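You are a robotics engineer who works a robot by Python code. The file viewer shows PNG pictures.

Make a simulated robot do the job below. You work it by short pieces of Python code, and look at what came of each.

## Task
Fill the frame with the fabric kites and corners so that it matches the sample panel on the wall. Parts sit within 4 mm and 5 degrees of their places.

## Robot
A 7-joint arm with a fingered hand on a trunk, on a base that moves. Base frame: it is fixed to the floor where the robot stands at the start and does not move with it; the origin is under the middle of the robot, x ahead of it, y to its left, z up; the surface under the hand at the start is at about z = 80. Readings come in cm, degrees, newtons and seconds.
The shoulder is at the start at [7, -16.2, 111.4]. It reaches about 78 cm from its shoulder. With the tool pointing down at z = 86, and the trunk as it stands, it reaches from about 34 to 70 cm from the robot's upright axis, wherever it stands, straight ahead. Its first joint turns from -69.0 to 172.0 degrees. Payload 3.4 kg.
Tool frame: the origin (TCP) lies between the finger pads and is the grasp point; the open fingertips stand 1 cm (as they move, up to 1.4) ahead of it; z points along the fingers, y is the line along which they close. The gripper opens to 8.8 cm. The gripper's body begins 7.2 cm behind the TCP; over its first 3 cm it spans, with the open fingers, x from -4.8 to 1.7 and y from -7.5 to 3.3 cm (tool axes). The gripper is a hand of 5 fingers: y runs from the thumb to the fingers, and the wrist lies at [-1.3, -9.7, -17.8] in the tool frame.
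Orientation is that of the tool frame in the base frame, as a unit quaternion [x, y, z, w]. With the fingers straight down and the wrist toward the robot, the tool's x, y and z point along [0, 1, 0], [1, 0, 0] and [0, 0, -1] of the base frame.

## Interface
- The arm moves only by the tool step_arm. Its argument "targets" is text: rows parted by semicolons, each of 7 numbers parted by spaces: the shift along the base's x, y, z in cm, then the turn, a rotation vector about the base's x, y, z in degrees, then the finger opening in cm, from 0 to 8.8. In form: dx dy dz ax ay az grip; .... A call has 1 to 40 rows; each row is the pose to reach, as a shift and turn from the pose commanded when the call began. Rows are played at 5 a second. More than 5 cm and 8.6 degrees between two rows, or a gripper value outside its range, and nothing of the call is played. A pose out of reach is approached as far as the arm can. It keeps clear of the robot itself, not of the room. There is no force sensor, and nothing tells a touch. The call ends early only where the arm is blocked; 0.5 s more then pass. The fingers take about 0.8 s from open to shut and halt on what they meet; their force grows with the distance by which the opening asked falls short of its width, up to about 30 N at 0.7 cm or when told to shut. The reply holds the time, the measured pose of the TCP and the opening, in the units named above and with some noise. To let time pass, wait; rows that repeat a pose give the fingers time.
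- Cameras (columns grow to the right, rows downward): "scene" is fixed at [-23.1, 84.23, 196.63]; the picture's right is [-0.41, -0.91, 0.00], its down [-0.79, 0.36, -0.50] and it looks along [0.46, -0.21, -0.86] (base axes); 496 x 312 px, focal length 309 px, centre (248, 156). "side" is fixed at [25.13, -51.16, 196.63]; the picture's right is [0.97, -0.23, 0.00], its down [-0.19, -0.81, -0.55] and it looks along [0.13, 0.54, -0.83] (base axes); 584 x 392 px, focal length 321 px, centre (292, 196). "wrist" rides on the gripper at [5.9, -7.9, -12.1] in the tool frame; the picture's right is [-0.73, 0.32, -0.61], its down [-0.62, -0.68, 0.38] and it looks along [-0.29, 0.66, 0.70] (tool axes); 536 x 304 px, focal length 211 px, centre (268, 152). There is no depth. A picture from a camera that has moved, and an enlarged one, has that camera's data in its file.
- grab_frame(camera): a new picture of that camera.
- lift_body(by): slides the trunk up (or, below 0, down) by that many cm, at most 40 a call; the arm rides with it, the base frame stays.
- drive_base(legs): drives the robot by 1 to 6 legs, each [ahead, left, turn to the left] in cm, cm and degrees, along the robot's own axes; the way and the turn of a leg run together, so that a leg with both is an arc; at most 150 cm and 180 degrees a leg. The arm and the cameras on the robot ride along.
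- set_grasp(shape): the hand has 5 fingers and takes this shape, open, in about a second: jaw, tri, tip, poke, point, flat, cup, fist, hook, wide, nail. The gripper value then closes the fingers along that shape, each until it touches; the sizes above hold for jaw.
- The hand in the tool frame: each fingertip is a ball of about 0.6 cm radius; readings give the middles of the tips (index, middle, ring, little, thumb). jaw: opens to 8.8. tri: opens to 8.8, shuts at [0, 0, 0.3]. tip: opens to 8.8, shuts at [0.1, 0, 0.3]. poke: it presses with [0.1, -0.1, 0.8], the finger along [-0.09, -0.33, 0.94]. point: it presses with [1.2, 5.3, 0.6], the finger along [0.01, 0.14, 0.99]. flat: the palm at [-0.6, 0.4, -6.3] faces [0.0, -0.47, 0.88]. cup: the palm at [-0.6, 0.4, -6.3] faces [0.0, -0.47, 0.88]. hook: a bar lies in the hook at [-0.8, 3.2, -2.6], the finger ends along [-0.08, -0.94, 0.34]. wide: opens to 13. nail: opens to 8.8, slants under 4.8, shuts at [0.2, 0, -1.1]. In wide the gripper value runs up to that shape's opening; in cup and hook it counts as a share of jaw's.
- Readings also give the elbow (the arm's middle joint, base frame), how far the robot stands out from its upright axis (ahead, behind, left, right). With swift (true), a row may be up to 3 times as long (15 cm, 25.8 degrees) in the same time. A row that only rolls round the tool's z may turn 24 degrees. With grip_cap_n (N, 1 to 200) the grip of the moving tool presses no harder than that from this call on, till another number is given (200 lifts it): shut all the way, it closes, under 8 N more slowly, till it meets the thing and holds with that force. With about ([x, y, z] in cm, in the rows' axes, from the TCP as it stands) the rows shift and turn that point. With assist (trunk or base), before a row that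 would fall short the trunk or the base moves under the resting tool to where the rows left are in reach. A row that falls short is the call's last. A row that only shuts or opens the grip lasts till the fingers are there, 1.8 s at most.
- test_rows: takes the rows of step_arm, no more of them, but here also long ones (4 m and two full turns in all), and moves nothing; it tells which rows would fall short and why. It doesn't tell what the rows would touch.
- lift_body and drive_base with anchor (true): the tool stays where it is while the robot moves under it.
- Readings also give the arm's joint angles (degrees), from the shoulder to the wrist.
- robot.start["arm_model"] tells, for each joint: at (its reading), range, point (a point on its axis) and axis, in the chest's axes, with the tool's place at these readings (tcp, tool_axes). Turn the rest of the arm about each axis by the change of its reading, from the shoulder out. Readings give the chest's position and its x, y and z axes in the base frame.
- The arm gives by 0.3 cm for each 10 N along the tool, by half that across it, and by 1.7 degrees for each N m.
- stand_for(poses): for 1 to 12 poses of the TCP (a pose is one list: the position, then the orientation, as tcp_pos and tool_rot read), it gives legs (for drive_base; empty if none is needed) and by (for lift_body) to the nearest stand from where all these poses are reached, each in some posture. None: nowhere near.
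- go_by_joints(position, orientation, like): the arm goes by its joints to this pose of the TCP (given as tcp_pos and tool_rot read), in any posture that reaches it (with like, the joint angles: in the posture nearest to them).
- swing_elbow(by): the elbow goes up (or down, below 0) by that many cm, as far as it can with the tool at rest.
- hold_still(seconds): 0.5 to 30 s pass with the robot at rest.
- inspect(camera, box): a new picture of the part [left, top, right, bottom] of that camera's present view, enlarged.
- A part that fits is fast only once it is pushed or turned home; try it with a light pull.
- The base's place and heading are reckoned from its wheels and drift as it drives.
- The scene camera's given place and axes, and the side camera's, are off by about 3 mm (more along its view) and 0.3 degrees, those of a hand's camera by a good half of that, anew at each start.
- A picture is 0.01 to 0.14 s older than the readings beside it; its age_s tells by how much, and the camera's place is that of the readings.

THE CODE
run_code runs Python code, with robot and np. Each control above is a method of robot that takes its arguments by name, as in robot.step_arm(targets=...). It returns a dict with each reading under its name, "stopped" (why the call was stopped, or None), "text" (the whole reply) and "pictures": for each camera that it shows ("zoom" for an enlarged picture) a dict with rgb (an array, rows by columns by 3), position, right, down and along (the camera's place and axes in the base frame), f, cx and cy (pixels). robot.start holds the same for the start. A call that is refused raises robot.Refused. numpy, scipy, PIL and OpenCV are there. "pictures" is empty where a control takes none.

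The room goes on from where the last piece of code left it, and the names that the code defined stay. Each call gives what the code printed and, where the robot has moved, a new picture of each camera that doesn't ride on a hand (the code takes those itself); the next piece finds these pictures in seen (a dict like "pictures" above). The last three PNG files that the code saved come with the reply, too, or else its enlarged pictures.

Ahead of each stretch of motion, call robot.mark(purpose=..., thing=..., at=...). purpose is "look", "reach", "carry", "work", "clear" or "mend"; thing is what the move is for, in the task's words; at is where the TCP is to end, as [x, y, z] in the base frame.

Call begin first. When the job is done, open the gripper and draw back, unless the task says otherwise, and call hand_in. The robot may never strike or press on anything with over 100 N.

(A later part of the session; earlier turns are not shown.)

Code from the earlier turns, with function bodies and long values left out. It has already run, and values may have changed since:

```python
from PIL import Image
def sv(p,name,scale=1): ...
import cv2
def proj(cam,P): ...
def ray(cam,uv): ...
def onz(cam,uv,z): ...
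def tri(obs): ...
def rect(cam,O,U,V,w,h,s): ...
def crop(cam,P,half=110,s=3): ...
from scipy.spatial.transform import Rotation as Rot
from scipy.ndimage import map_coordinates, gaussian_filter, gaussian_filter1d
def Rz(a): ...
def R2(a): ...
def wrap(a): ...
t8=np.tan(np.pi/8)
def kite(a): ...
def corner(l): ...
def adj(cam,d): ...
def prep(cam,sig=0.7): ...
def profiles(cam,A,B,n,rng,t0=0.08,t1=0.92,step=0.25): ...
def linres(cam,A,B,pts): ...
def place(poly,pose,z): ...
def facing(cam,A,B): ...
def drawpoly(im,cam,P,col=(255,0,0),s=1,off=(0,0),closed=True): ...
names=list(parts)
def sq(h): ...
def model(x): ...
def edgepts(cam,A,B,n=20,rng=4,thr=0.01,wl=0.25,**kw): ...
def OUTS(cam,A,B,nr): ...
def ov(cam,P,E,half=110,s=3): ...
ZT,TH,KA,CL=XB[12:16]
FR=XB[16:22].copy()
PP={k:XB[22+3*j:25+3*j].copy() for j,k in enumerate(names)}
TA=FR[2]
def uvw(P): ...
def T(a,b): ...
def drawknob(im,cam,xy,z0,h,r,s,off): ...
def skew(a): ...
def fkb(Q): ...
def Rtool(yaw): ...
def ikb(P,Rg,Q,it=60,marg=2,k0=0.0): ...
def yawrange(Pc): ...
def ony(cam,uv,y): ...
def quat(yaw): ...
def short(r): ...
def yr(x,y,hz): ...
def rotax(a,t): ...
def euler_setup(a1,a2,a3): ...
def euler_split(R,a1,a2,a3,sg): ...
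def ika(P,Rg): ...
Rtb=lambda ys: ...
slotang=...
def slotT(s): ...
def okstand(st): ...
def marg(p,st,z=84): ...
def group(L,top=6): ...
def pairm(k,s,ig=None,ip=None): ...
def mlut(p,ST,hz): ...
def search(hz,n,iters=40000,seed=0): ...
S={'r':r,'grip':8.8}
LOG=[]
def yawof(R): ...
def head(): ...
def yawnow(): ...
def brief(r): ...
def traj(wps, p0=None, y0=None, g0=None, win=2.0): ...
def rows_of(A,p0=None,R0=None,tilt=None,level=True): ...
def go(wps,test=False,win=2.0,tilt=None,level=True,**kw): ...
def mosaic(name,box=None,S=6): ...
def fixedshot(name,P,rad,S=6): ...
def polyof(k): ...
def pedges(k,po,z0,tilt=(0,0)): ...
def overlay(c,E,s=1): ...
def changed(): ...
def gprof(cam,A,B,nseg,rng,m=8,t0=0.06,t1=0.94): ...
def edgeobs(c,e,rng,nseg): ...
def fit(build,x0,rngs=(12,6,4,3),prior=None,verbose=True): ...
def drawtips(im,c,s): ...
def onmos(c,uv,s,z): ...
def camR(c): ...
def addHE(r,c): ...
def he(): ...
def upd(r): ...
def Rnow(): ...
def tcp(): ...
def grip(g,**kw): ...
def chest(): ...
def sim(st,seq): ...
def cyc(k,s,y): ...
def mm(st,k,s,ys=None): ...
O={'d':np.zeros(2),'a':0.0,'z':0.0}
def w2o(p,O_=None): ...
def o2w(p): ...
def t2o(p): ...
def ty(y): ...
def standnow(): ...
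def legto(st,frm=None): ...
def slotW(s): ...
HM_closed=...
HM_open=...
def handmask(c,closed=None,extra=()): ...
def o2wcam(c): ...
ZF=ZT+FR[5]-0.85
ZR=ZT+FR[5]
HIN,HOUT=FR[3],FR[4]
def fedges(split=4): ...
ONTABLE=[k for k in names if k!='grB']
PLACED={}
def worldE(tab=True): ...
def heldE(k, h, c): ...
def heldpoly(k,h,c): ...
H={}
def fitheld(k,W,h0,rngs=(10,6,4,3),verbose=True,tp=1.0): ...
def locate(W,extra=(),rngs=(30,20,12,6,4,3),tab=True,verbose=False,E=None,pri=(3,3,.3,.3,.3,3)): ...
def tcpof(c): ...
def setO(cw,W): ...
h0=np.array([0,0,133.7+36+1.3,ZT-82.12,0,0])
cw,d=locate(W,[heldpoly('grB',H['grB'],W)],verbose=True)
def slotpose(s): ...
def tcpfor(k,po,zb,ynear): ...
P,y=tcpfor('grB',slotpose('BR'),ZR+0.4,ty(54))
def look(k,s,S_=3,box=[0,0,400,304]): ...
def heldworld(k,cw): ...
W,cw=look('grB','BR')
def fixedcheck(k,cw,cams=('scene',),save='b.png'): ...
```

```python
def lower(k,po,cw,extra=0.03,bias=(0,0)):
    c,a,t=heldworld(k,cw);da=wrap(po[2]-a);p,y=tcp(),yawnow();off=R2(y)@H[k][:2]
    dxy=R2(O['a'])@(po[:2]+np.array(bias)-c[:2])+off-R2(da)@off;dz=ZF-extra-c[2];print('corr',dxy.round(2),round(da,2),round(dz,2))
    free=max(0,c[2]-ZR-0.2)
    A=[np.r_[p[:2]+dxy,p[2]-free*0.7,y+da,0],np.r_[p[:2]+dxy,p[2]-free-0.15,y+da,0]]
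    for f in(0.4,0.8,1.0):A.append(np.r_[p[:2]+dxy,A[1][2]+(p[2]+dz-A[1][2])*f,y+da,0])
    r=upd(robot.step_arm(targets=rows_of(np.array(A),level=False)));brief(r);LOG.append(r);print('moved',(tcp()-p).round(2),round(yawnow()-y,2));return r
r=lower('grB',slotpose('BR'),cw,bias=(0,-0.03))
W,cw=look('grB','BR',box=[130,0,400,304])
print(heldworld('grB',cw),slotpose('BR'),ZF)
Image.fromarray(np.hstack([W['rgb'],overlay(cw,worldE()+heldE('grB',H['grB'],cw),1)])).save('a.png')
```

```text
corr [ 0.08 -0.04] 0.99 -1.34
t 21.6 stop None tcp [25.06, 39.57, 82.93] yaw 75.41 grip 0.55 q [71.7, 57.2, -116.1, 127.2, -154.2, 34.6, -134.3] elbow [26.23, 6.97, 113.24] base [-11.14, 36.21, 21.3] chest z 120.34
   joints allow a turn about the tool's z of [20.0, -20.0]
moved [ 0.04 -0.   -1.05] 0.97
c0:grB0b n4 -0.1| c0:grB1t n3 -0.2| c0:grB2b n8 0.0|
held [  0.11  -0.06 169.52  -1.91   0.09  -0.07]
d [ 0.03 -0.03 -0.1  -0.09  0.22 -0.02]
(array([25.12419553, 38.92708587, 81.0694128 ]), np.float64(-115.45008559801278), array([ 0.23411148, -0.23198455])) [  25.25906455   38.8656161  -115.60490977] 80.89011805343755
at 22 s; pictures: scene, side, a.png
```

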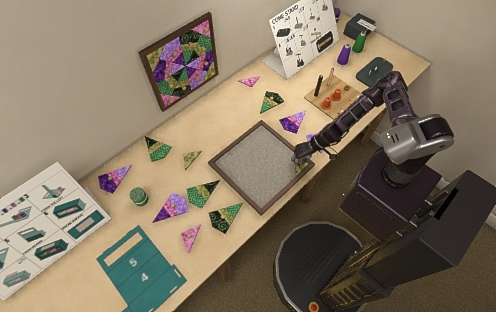

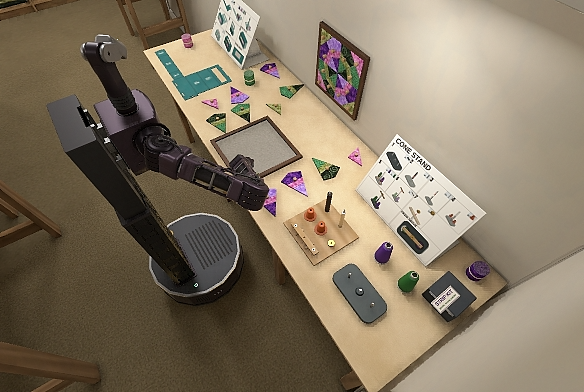

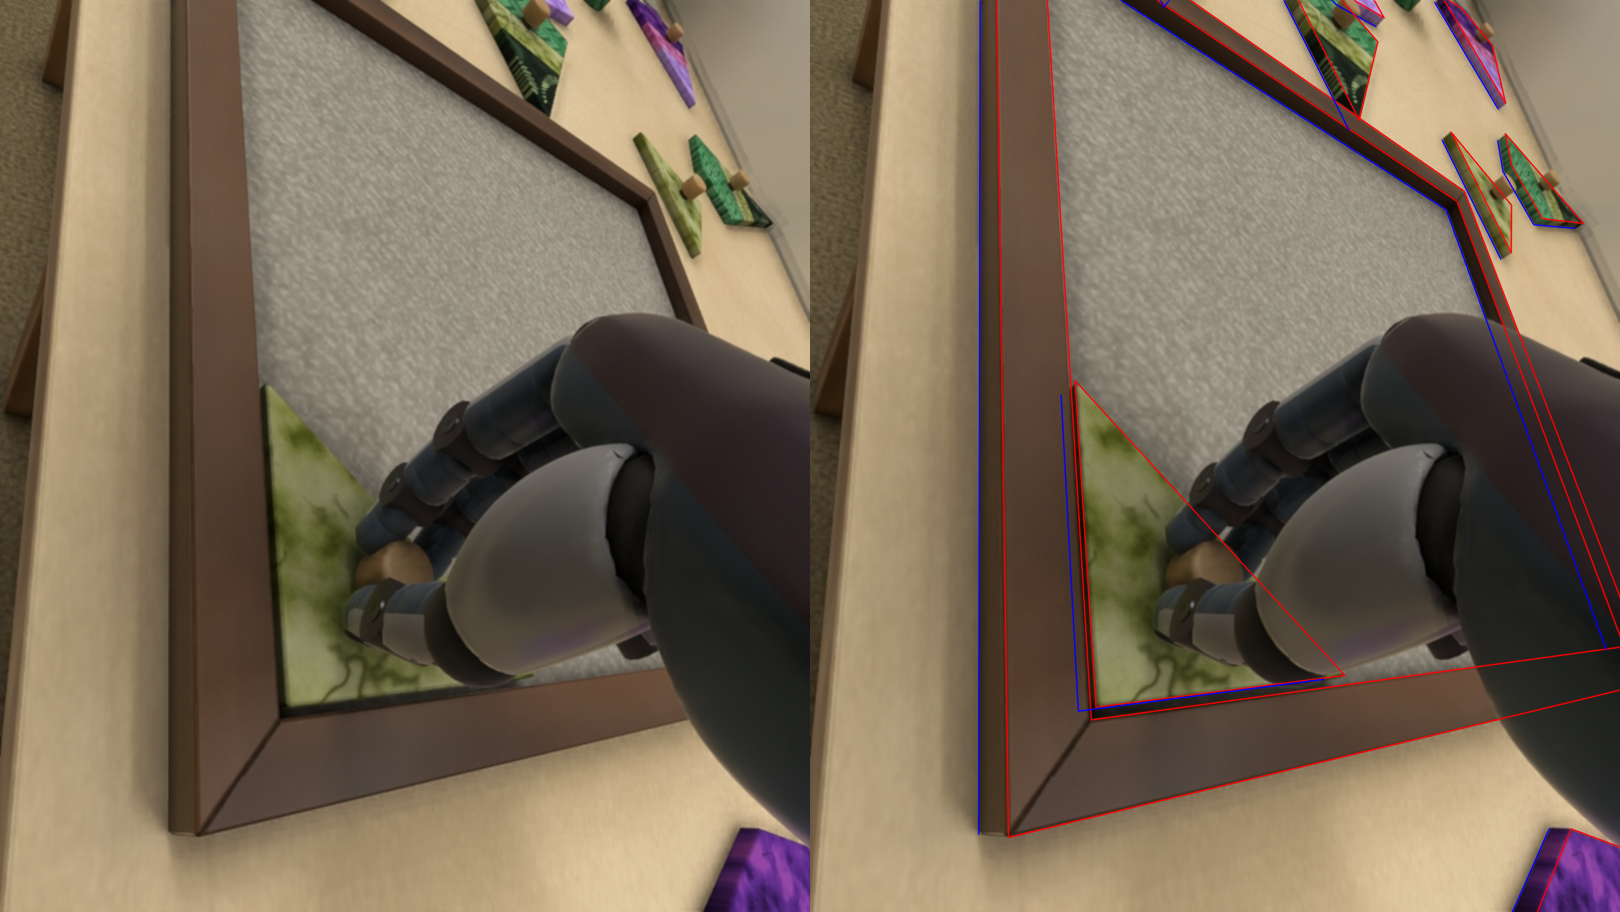

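```python
KO=-0.39
def knobW(k):
    po=PP[k];return po[:2]+(R2(po[2])@[KO,0] if k[0] in'PG' else 0)
def release(up=0.15,g=3.4):
    r=upd(robot.step_arm(targets=f'0 0 {up} 0 0 0 0;0 0 {up} 0 0 0 {g}' if up else f'0 0 0 0 0 0 {g}'));S['grip']=g;brief(r);return r
def graspP(k,y):
    return np.r_[w2o(knobW(k))-R2(y)@[0.11,-0.07],ZT+2.1+O['z']]
setO(cw,W);O['z']=0.0
robot.mark(purpose='clear',thing='green corner',at=(tcp()+[0,0,4]).round(1).tolist())
release(0.2)
PLACED['grB']='BR'
y=ty(40);P=graspP('P1a',y);p=tcp();y0=yawnow()
robot.mark(purpose='reach',thing='light purple kite',at=P.round(1).tolist())
r=go([(p+[0,0,2.4],y0,3.4,1.5),(np.r_[(p[:2]*2+P[:2])/3,87],(2*y0+y)/3,3.6,3.5),(P+[0,0,3.8],y,3.6,3.5),(P,y,3.6,1.3)],win=1.6)
def atgrasp(k,box=[60,20,400,304]):
    W=handmask(mosaic('wrist',box,3));po=np.r_[w2o(PP[k]),PP[k][2]+O['a']]
    x=fit(lambda x:[(W,pedges(k,x,x[3]))],np.r_[po,ZT+O['z']],rngs=(14,8,5,3),prior=lambda x:np.array([(x[3]-ZT-O['z'])/0.1]))
    kn=x[:2]+(R2(x[2])@[KO,0] if k[0] in'PG' else 0);y=yawnow();p=tcp()
    print('part',x.round(2),'expected',po.round(2),'knob in hand frame',(R2(-y)@(kn-p[:2])).round(2),'z',round(x[3]-p[2],2))
    H[k]=np.r_[R2(-y)@(x[:2]-p[:2]),wrap(x[2]-y),x[3]-p[2],0,0]
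    im=overlay(W,pedges(k,x,x[3]),1.3);drawknob(im,W,kn,x[3]+TH,1.5,0.8,1.3,(0,0));Image.fromarray(im).save('a.png');return W,x
W,x=atgrasp('P1a')
```

```text
O [0.06 0.91] 0.34 dz 0.04
t 23.3 stop None tcp [25.1, 39.5, 82.98] yaw 75.30 grip 3.48 q [71.8, 57.3, -116.1, 127.5, -154.1, 34.8, -134.3] elbow [26.45, 6.59, 113.17] base [-11.14, 36.21, 21.3] chest z 120.33
   joints allow a turn about the tool's z of [20.0, -20.0]
t 25.9 stop None tcp [32.6, 25.54, 82.29] yaw 59.98 grip 3.55 q [76.8, 77.3, -122.1, 116.0, -137.8, 17.3, -151.5] elbow [19.99, -1.24, 117.22] base [-11.14, 36.21, 21.3] chest z 120.75
   joints allow a turn about the tool's z of [20.0, 0.0]
c0:P1a0t n3 0.1| c0:P1a2t n5 0.1| c0:P1a3b n10 0.1|
part [ 32.62  25.41 -80.36  80.07] expected [ 32.73  25.34 -80.57] knob in hand frame [0.03 0.09] z -2.18
at 26 s; pictures: scene, side, a.png
```

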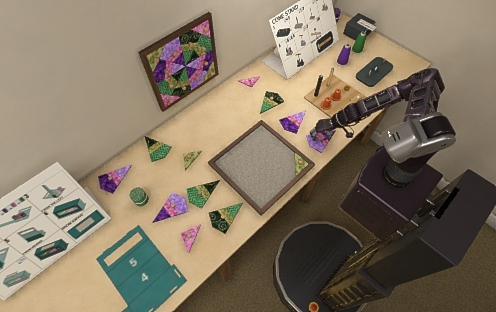

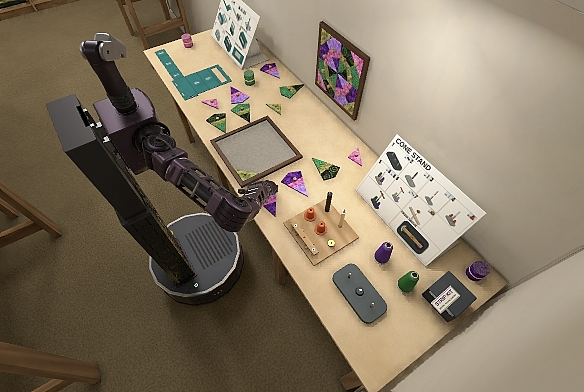

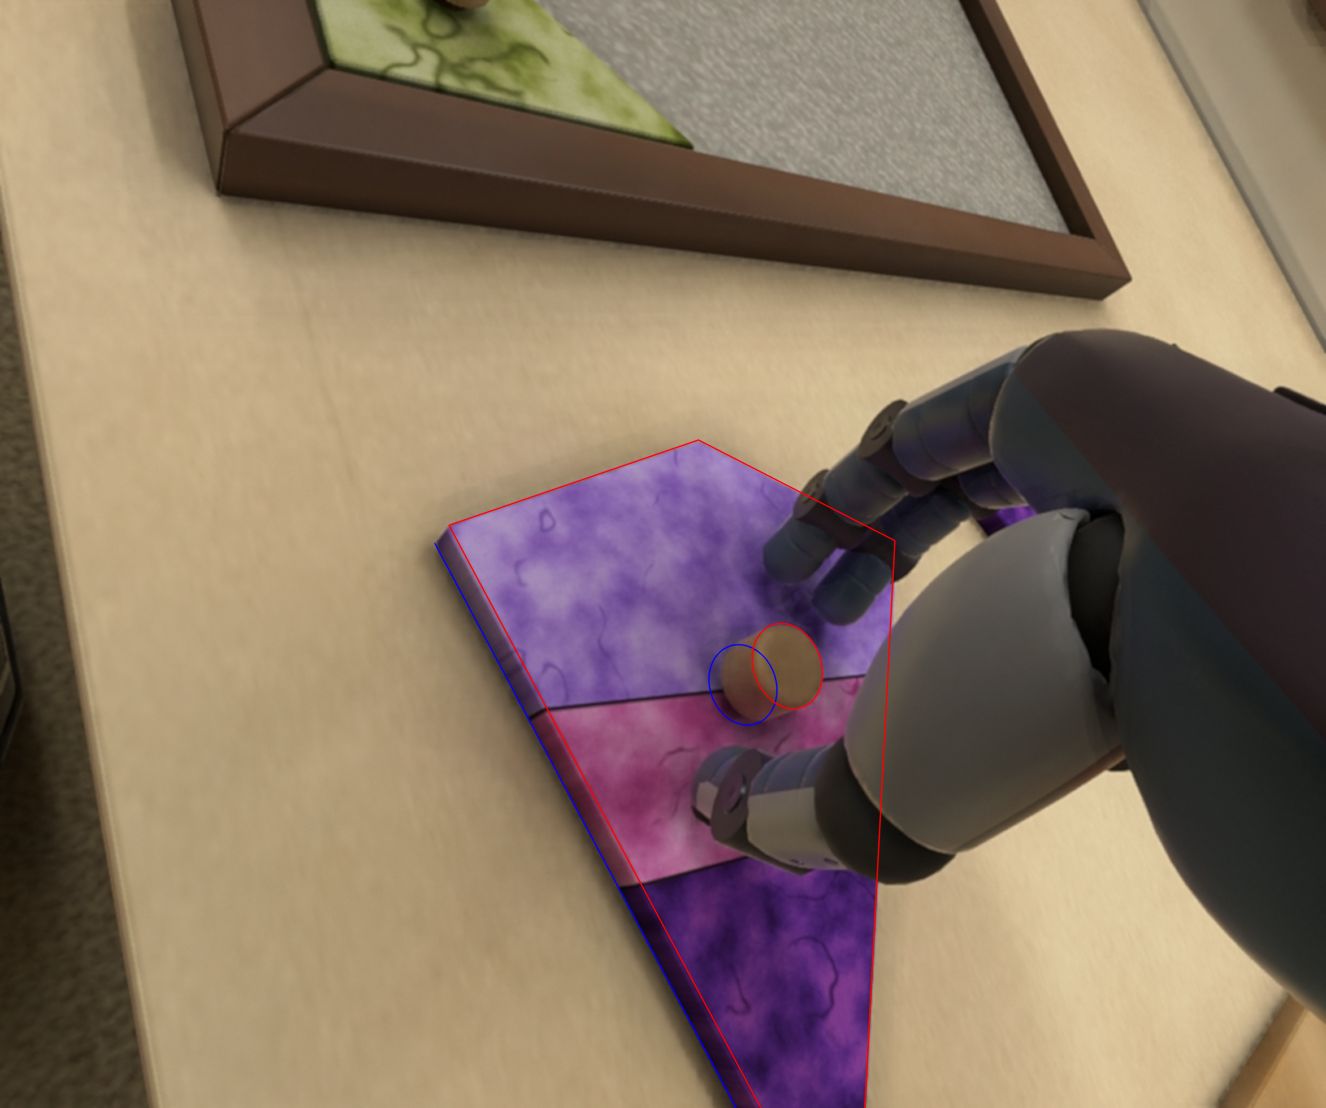

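```python
cxk=kite(KA)[0,0]
for uv in[(549,709),(700,693),(850,678),(643,884),(730,864)]:
    P=onz(W,np.array(uv)/1.3,x[3]+TH);q=R2(-x[2])@(P[:2]-x[:2]);print('seam from tip',(cxk-q[0]).round(2),q.round(2))
def topview(c,s=28,half=18,z=None):
    z=ZR if z is None else z
    u=np.r_[R2(TA)@[1,0],0];v=np.r_[R2(TA)@[0,1],0]
    return rect(c,np.r_[FR[:2],z]+half*u+half*v,-v,-u,2*half,2*half,s)
def frameshot(n):return fixedshot(n,place(sq(HOUT),FR[:3],ZR),1.5)
F1=frameshot('scene');F2=frameshot('side')
sp=slotpose('BR')
xx=fit(lambda x:[(c,[e for e in pedges('grB',x,x[3])]) for c in(F1,F2)],np.r_[sp,ZF],rngs=(3,2));print(xx.round(2),sp.round(2))
ims=[]
for c in(F1,F2):
    uv=proj(c,np.r_[sp[:2],82]);off=(int(uv[0])-90,int(uv[1])-90);im=crop(c,np.r_[sp[:2],82],90,5).copy()
    for e in pedges('grB',sp,ZF)+fedges(1):drawpoly(im,c,np.array([e[1],e[2]]),(255,0,0),5,off,False)
    ims.append(im)
Image.fromarray(np.hstack(ims)).save('a.png')
```

```text
seam from tip 9.66 [-0.32 -3.97]
seam from tip 9.65 [-0.31 -1.03]
seam from tip 9.61 [-0.28  2.81]
seam from tip 6.64 [ 2.69 -2.72]
seam from tip 6.59 [ 2.75 -1.  ]
c0:grB0t n8 -0.2| c0:grB1b n11 -1.1| c0:grB2b n8 -0.4| c1:grB0b n8 -0.5| c1:grB1t n11 -0.3| c1:grB2b n8 -0.2|
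[  25.26   38.93 -115.86   80.93] [  25.26   38.87 -115.6 ]
at 26 s; pictures: a.png
```

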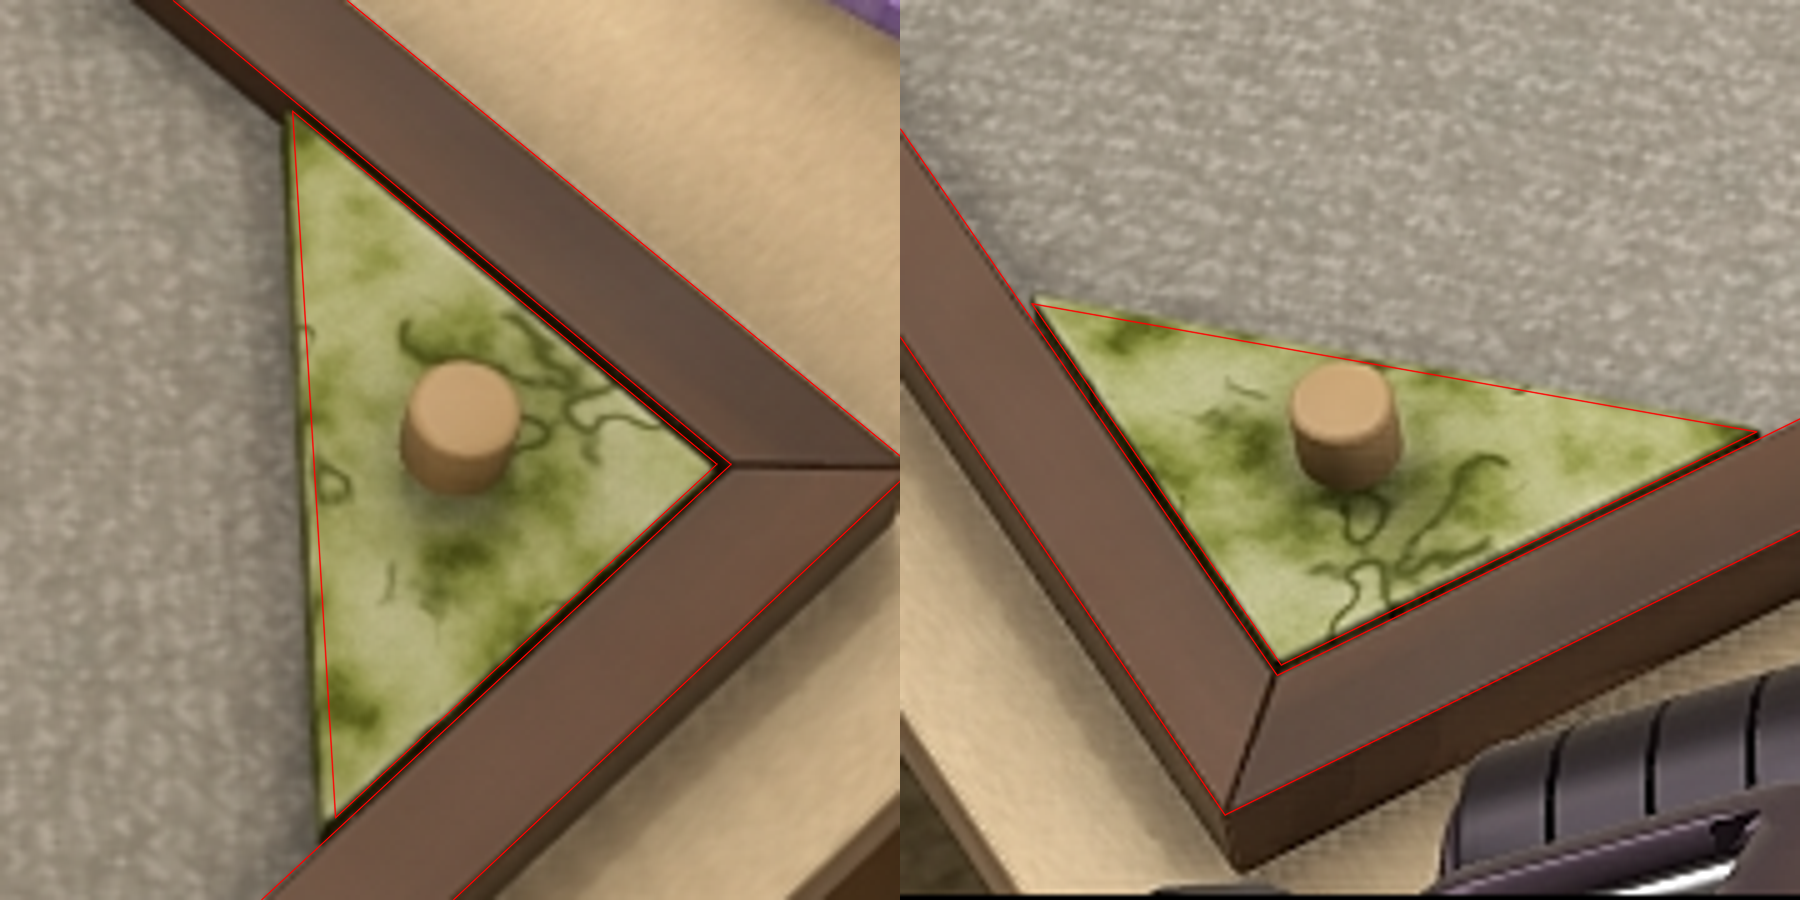

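```python
KA=13.99;CL=8.10;cxk=kite(KA)[0,0]
def slotpose(s):
    a=slotang[s];r=-(0.22+cxk) if len(s)==3 else (HIN-0.14)*np.sqrt(2)-corner(CL)[0,0]
    return np.r_[FR[:2]+r*np.array([np.cos(np.radians(a+TA)),np.sin(np.radians(a+TA))]),a+TA]
def pedges(k,po,z0,tilt=(0,0),seams=True):
    poly=polyof(k);R=Rot.from_rotvec(np.radians([tilt[0],tilt[1],0])).as_matrix()@Rz(po[2]);c=np.r_[po[:2],z0+TH]
    top=np.c_[poly,np.zeros(len(poly))]@R.T+c;bot=top-R[:,2]*TH
    E=[(k,top[i],top[(i+1)%len(poly)],bot[i],bot[(i+1)%len(poly)]) for i in range(len(poly))]
    if seams and k[0] in'PG':
        for d,a,b in((SE[0],-1,1),(SE[1],-1,-.3),(SE[1],.3,1)):
            E.append(('seam',c+R@[cxk-d,a*d*t8,0],c+R@[cxk-d,b*d*t8,0],None,None))
    return E
SE=[6.63,9.66]
def edgeobs(c,e,rng,nseg):
    f=e[0]!='seam' and facing(c,e[1],e[2])
    if f and e[3] is None:return None
    if min((e[1]-c['position'])@c['along'],(e[2]-c['position'])@c['along'])<1.5:return None
    P,nr,s,G,ok=gprof(c,e[1],e[2],nseg,rng)
    if f:
        P2,nr2,s2,G2,ok2=gprof(c,e[3],e[4],nseg,rng);G=(np.sqrt(G)+np.sqrt(G2))**2/4;ok&=ok2
    if e[0]=='seam':G=gaussian_filter1d(G,4*max(0.5,0.05*c['f']/((e[1]-c['position'])@c['along'])),axis=1)
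    i=G.argmax(1);ok&=(i>0)&(i<len(s)-1)&(G.max(1)>1.2)
    return (P+s[i][:,None]*nr)[ok],f
def heldE(k,h,c):
    Rt=camR(c)@he()[1].T;p=c['position']-Rt@he()[0];R=Rt@Rtool(0).T
    return [(e[0],)+tuple(None if v is None else p+R@v for v in e[1:]) for e in pedges(k,h[:3],h[3],h[4:6])]
def heldpoly(k,h,c):
    return proj(c,np.array([e[i] for e in heldE(k,h,c) if e[0]!='seam' for i in(1,3)]))
def fitseam(x):
    SE[:]=x[4:6];return [(W,pedges('P1a',x,x[3]))]
xs_=fit(fitseam,np.r_[x,SE],rngs=(6,4,3));print(xs_.round(2))
PW={'grB':np.array([25.26,38.92,-115.8])}
def worldE(tab=True):
    E=[]
    pl=[PW[k][:2] for k in PW]
    for e in fedges():
        if e[0]=='fi' and pl and np.linalg.norm(np.array(pl)-(e[1]+e[2])[:2]/2,axis=1).min()<7:continue
        E.append(e)
    if tab:
        for k in ONTABLE:E+=pedges(k,PP[k],ZT)
    for k in PW:E+=[e for e in pedges(k,PW[k],ZF) if e[0]=='seam']
    return E
def close(k,dz=0):
    r=upd(robot.step_arm(targets=(f'0 0 {dz} 0 0 0 3.0;' if dz else '')+f'0 0 {dz} 0 0 0 0',grip_cap_n=10));S['grip']=0;brief(r);print(r['fingertips'])
    ONTABLE.remove(k);H[k][3]-=dz
    W=mosaic('wrist',[60,20,400,304],3);H[k]=fitheld(k,W,H[k],rngs=(20,12,6,4,3));print('held',H[k].round(2));Image.fromarray(overlay(W,heldE(k,H[k],W))).save('a.png');return W
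W=close('P1a',-0.12)
```

```text
c0:P1a0t n3 0.1| c0:P1a2t n5 -0.0| c0:P1a3b n10 0.0| c0:seam5t n4 0.0|
[ 32.64  25.42 -80.33  80.04  52.19   9.67]
t 27.6 stop None tcp [32.55, 25.54, 82.18] yaw 59.98 grip 0.9 q [76.4, 77.3, -121.9, 115.9, -138.3, 17.1, -151.2] elbow [19.82, -0.74, 117.05] base [-11.13, 36.21, 21.3] chest z 120.75
   joints allow a turn about the tool's z of [20.0, 0.0]
[[0.67, 1.02, 0.4], [-0.66, 1.04, 0.33], [-2.05, -0.64, -4.7], [-2.99, -0.68, -5.35], [-0.04, -1.25, 0.29]]
c0:P1a0t n4 0.0| c0:P1a1t n2 -0.0| c0:P1a2t n5 0.0| c0:P1a3b n10 0.1| c0:seam5t n4 -0.0|
held [  -0.2    -0.18 -139.55   -2.09    0.33   -0.05]
at 28 s; pictures: scene, side, a.png
```

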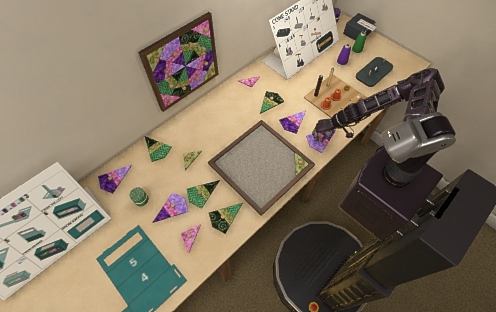

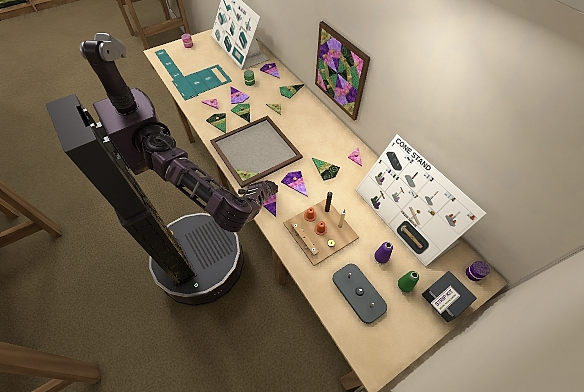

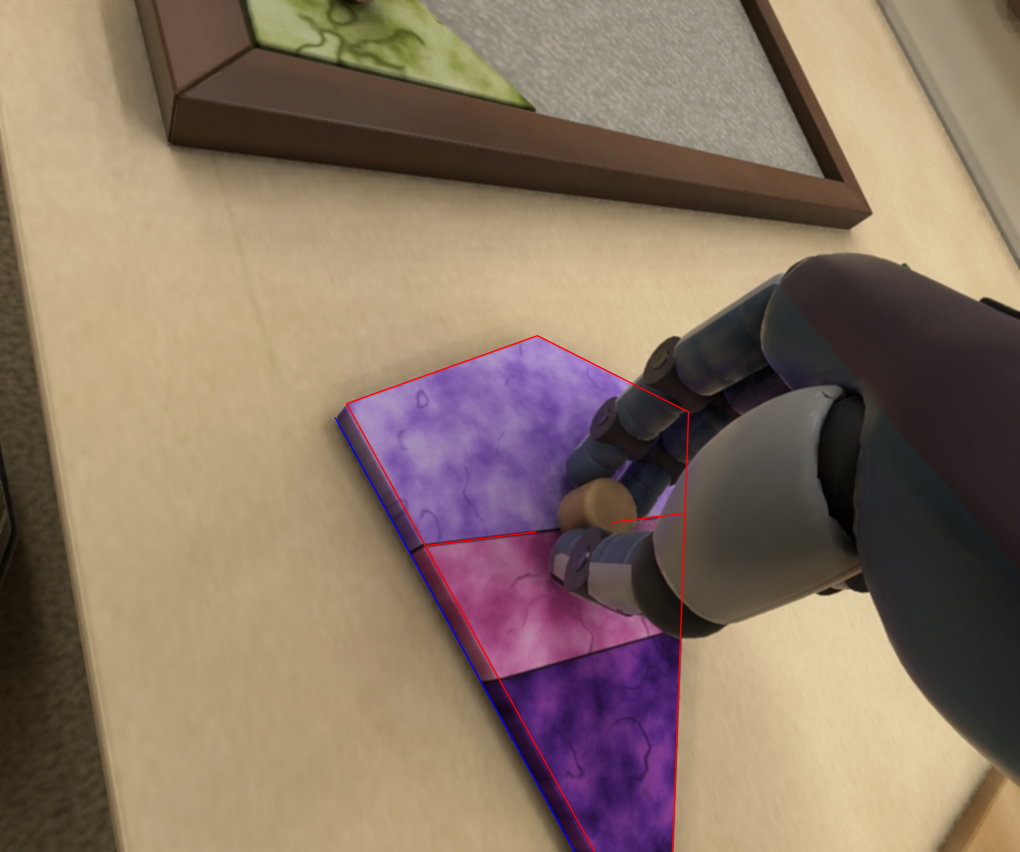

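```python
SE[:]=[6.63,9.67];c_=handmask(W)
def fs(x):
    SE[:]=x;return [(c_,heldE('P1a',H['P1a'],c_))]
print(fit(fs,[6.63,9.67],rngs=(6,4),prior=lambda x:(x-[6.63,9.67])/0.2),SE)
def carry(k,s,ynear,zc=87.5,via=(),test=False):
    P,y=tcpfor(k,slotpose(s),ZR+0.4,ynear);p=tcp();y0=yawnow()
    robot.mark(purpose='carry',thing=THING[k[:2]],at=(P-[0,0,1.25]).round(1).tolist())
    d=P[:2]-p[:2];L=np.linalg.norm(d);f=min(0.25,4/L)
    wp=[(p+[0,0,2.6],y0,0,1.4),(np.r_[p[:2]+d*f*.6,zc],y0+(y-y0)*0.05,0,3.0)]+list(via)+[(np.r_[P[:2]-d*f*.3,zc],y,0,4.0),(P+[0,0,1.2],y,0,2.0),(P,y,0,1.2)]
    return go(wp,win=1.8,test=test)
THING={'P1':'light purple kite','P2':'dark purple kite','G1':'dark green kite','G2':'green zigzag kite','pk':'pink corner','gr':'green corner'}
r=carry('P1a','NNW',ty(-17))
def hover(k,s,box=[0,0,400,304]):
    W,cw=look(k,s,box=box);c,a,t=heldworld(k,cw);sp=slotpose(s)
    print('part minus slot (u,v)',(R2(-TA)@(c[:2]-sp[:2])).round(2),'ang',round(wrap(a-sp[2]),2),'bottom over floor',round(c[2]-ZF,2),'tilt',t.round(2))
    Image.fromarray(overlay(cw,worldE()+heldE(k,H[k],cw),1.3)).save('a.png');return W,cw
W,cw=hover('P1a','NNW')
fixedcheck('P1a',cw,('scene','side'))
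```

```text
c0:P1a0t n4 -0.0| c0:P1a1t n2 -0.0| c0:P1a2t n5 0.0| c0:P1a3b n10 0.0| c0:seam4t n4 -0.0| c0:seam5t n4 -0.0|
[6.65308069 9.67283777] [np.float64(6.653080689341043), np.float64(9.672837765018738)]
t 31.5 stop None tcp [39.82, 60.9, 84.25] yaw 1.62 grip 0.8 q [79.5, 1.7, -114.4, 71.1, -132.4, 70.3, -71.7] elbow [28.54, 35.94, 114.07] base [-11.14, 36.21, 21.3] chest z 120.69
   joints allow a turn about the tool's z of [40.0, -60.0]
c0:P1a0t n4 0.0| c0:P1a1t n2 -0.3| c0:P1a2t n5 0.0| c0:P1a3b n10 -0.1| c0:seam4t n4 0.1| c0:seam5t n4 0.0|
held [  -0.11   -0.21 -140.95   -2.08   -0.69   -0.75]
d [0.   0.16 0.03 0.24 0.06 0.08]
part minus slot (u,v) [ 0.12 -0.02] ang -1.54 bottom over floor 1.33 tilt [-0.9   0.46]
c0:P1a0t n10 0.2| c0:P1a1t n3 -0.9| c0:P1a2t n5 0.3| c0:P1a3b n13 0.0| c0:seam4t n5 0.2| c0:seam5t n4 -0.5| c0:seam6t n4 -0.0|
scene minus wrist [-0.06  0.04  0.26]
c0:P1a0b n13 -0.1| c0:P1a1t n5 -0.2| c0:P1a2t n4 -0.7| c0:P1a3t n13 -0.1| c0:seam4t n5 -0.1| c0:seam5t n4 -1.2| c0:seam6t n4 0.5|
side minus wrist [ 0.03 -0.02 -0.1 ]
at 32 s; pictures: scene, side, a.png, b.png
```

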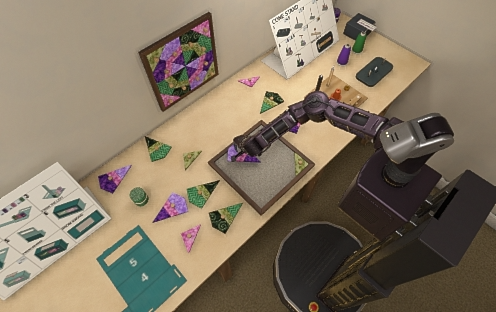

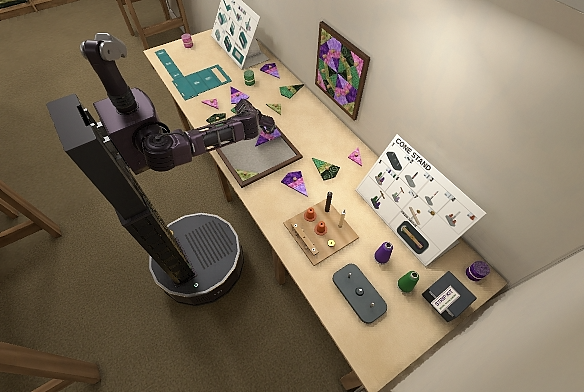

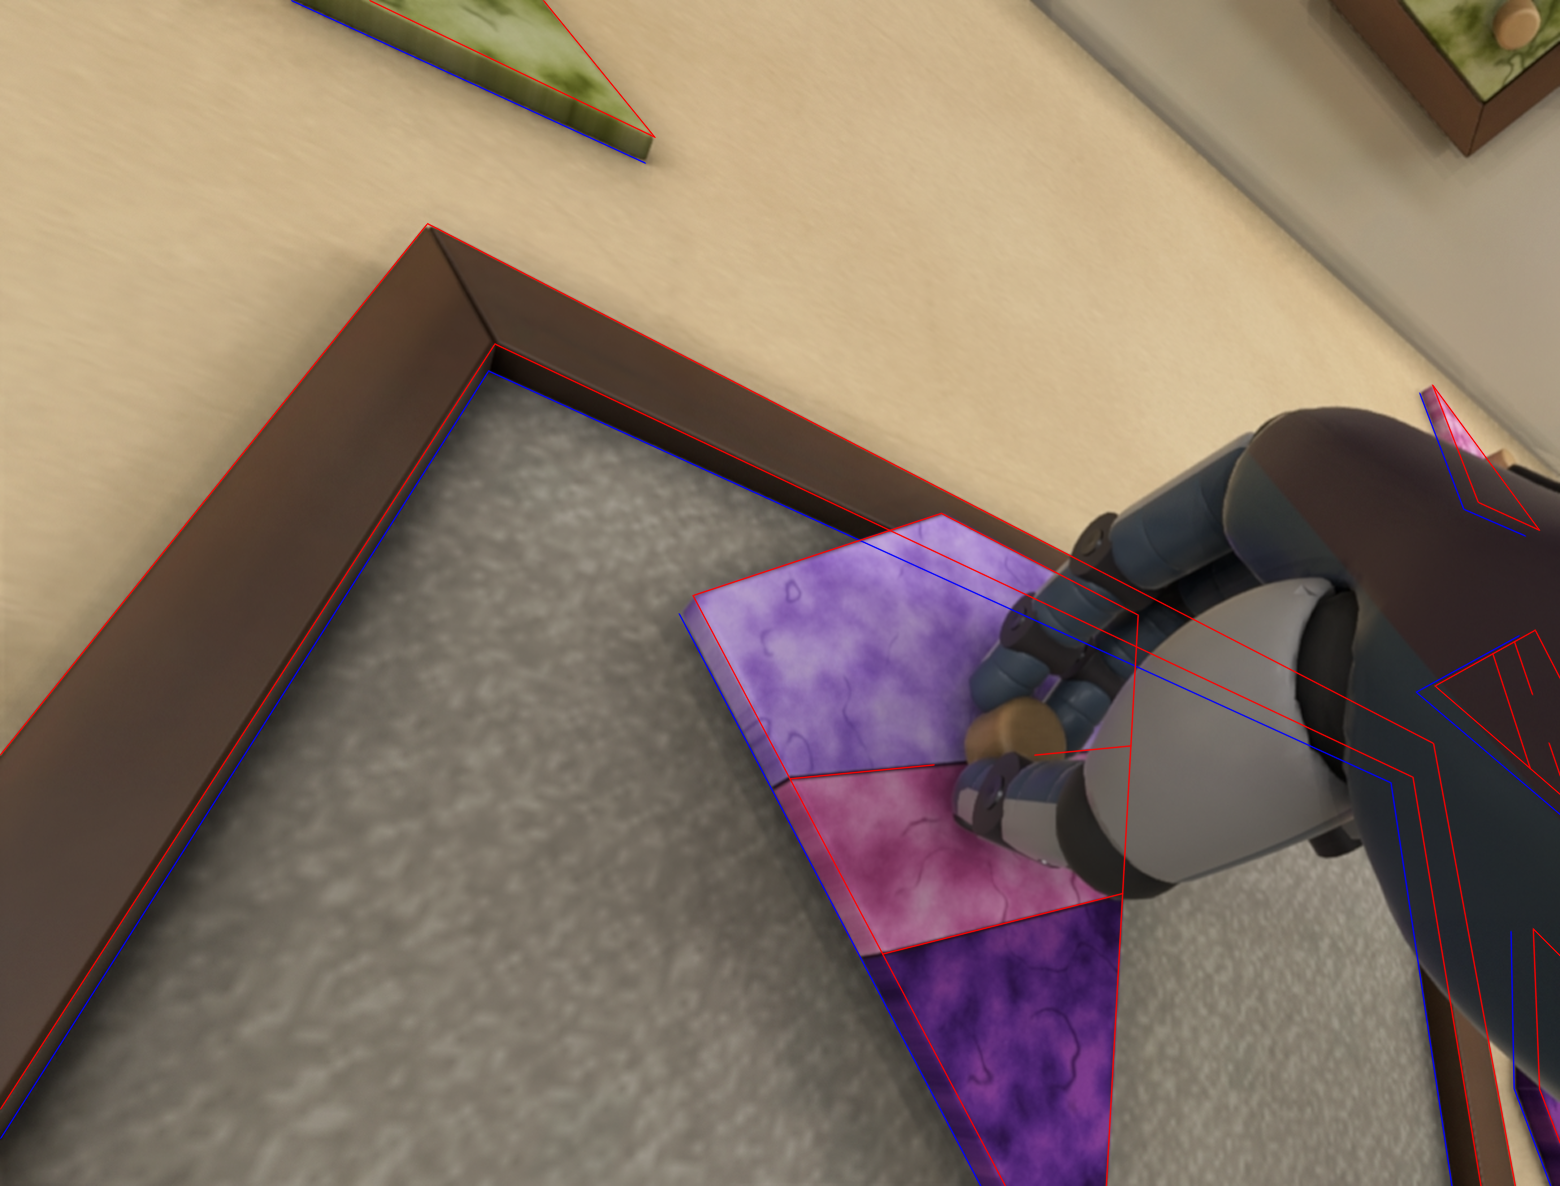

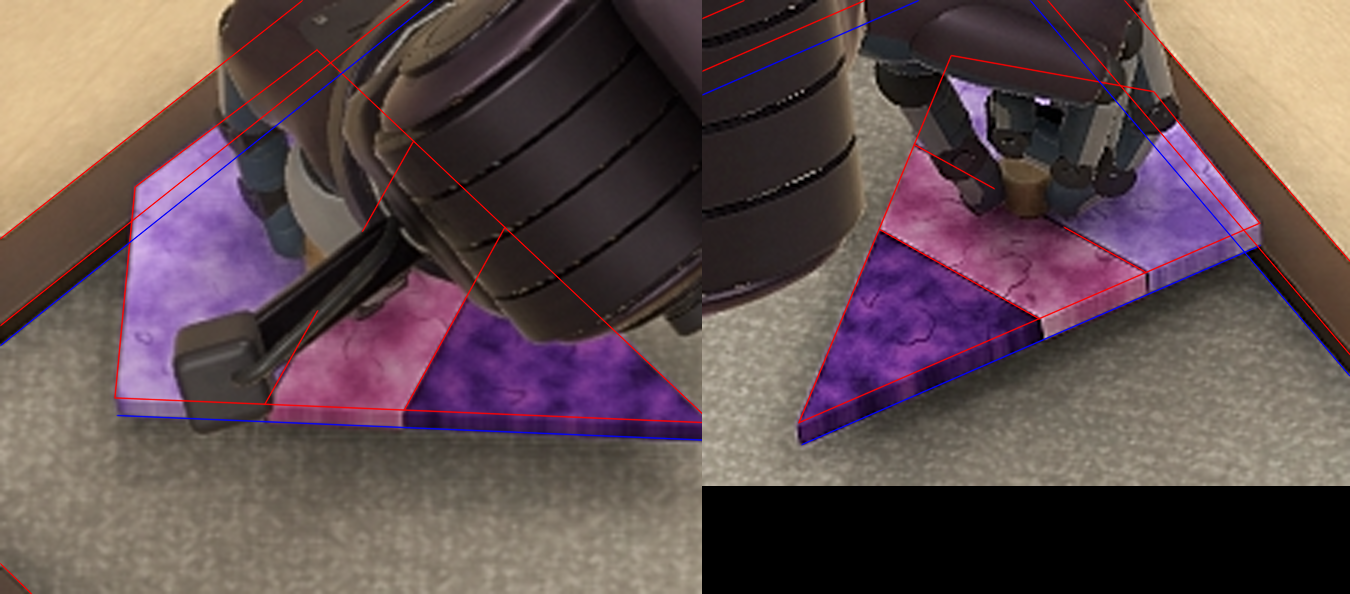

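```python
def seat(k,s,cw,**kw):
    r=lower(k,slotpose(s),cw,**kw);return hover(k,s)
W,cw=seat('P1a','NNW',cw,extra=0.03)
```

```text
corr [-0.12 -0.02] 1.54 -1.36
t 32.9 stop None tcp [39.61, 60.98, 82.87] yaw 3.08 grip 0.88 q [78.1, 1.5, -115.3, 70.1, -133.8, 68.3, -72.0] elbow [28.15, 36.03, 112.79] base [-11.13, 36.21, 21.3] chest z 120.69
   joints allow a turn about the tool's z of [50.0, -60.0]
moved [-0.18  0.08 -1.37] 1.58
c0:P1a0t n4 0.1| c0:P1a1t n2 -0.2| c0:P1a2t n5 -0.1| c0:P1a3b n10 -0.0| c0:seam4t n4 -0.0| c0:seam5t n4 -0.1|
held [  -0.1    -0.23 -139.96   -2.06   -0.69   -0.35]
d [ 0.    0.08  0.11  0.14  0.2  -0.01]
part minus slot (u,v) [-0.1 -0. ] ang 0.95 bottom over floor 0.05 tilt [-0.35  0.47]
at 33 s; pictures: scene, side, a.png
```

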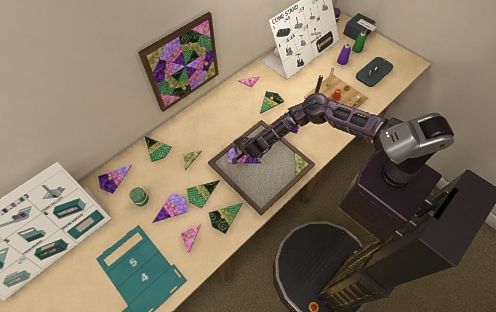

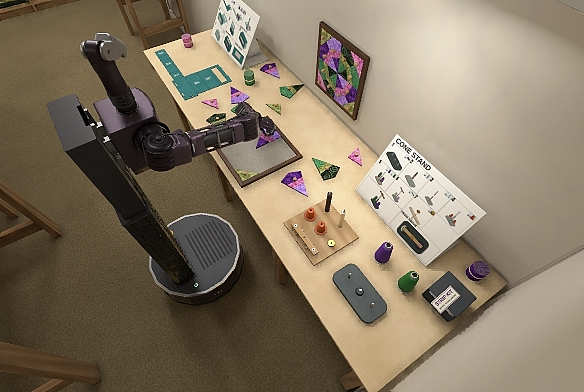

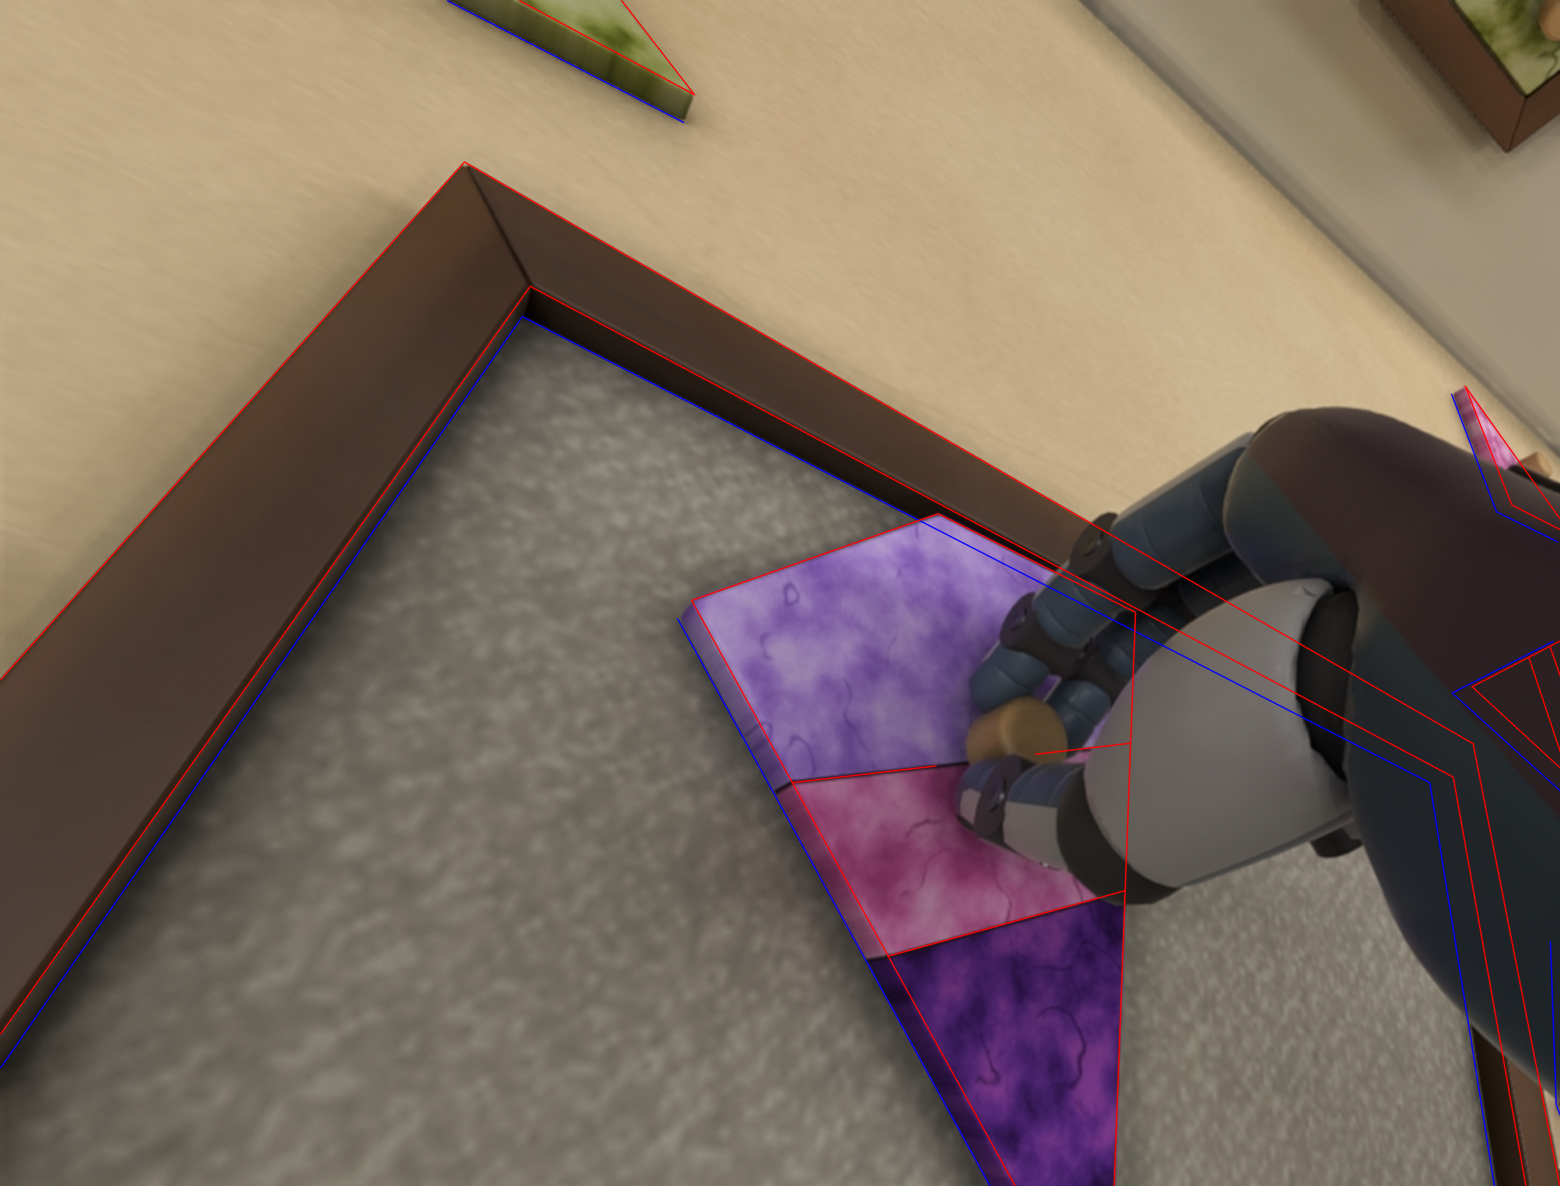

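```python
def trim(k,s,cw,dz=0.0,bias=(0,0),ba=0,n=1):
    po=slotpose(s);c,a,t=heldworld(k,cw);da=wrap(po[2]+ba-a);p,y=tcp(),yawnow();off=R2(y)@H[k][:2]
    dxy=R2(O['a'])@(po[:2]+R2(TA)@np.array(bias)-c[:2])+off-R2(da)@off
    A=np.array([np.r_[p[:2]+dxy*(i+1)/n,p[2]+dz*(i+1)/n,y+da*(i+1)/n,0] for i in range(n)])
    r=upd(robot.step_arm(targets=rows_of(A,level=False)));brief(r);print('asked',dxy.round(2),round(da,2),'moved',(tcp()-p).round(2),round(yawnow()-y,2))
trim('P1a','NNW',cw,dz=-0.02)
W,cw=hover('P1a','NNW')
```

```text
t 33.6 stop None tcp [39.7, 61.17, 82.96] yaw 2.11 grip 0.89 q [77.9, 1.1, -115.1, 69.1, -133.4, 68.7, -71.8] elbow [28.2, 36.07, 113.1] base [-11.14, 36.21, 21.3] chest z 120.69
   joints allow a turn about the tool's z of [40.0, -60.0]
asked [0.1  0.03] -0.95 moved [0.26 0.04 0.01] -1.0
c0:P1a0t n4 0.2| c0:P1a1t n2 -0.2| c0:P1a2t n5 0.1| c0:P1a3b n10 -0.1| c0:seam4t n4 -0.1| c0:seam5t n4 -0.0|
held [  -0.1    -0.25 -139.74   -2.04   -0.63   -0.32]
d [-0.12  0.11  0.09  0.19  0.22 -0.07]
part minus slot (u,v) [0.03 0.02] ang 0.11 bottom over floor 0.06 tilt [-0.28  0.42]
at 34 s; pictures: scene, side, a.png
```

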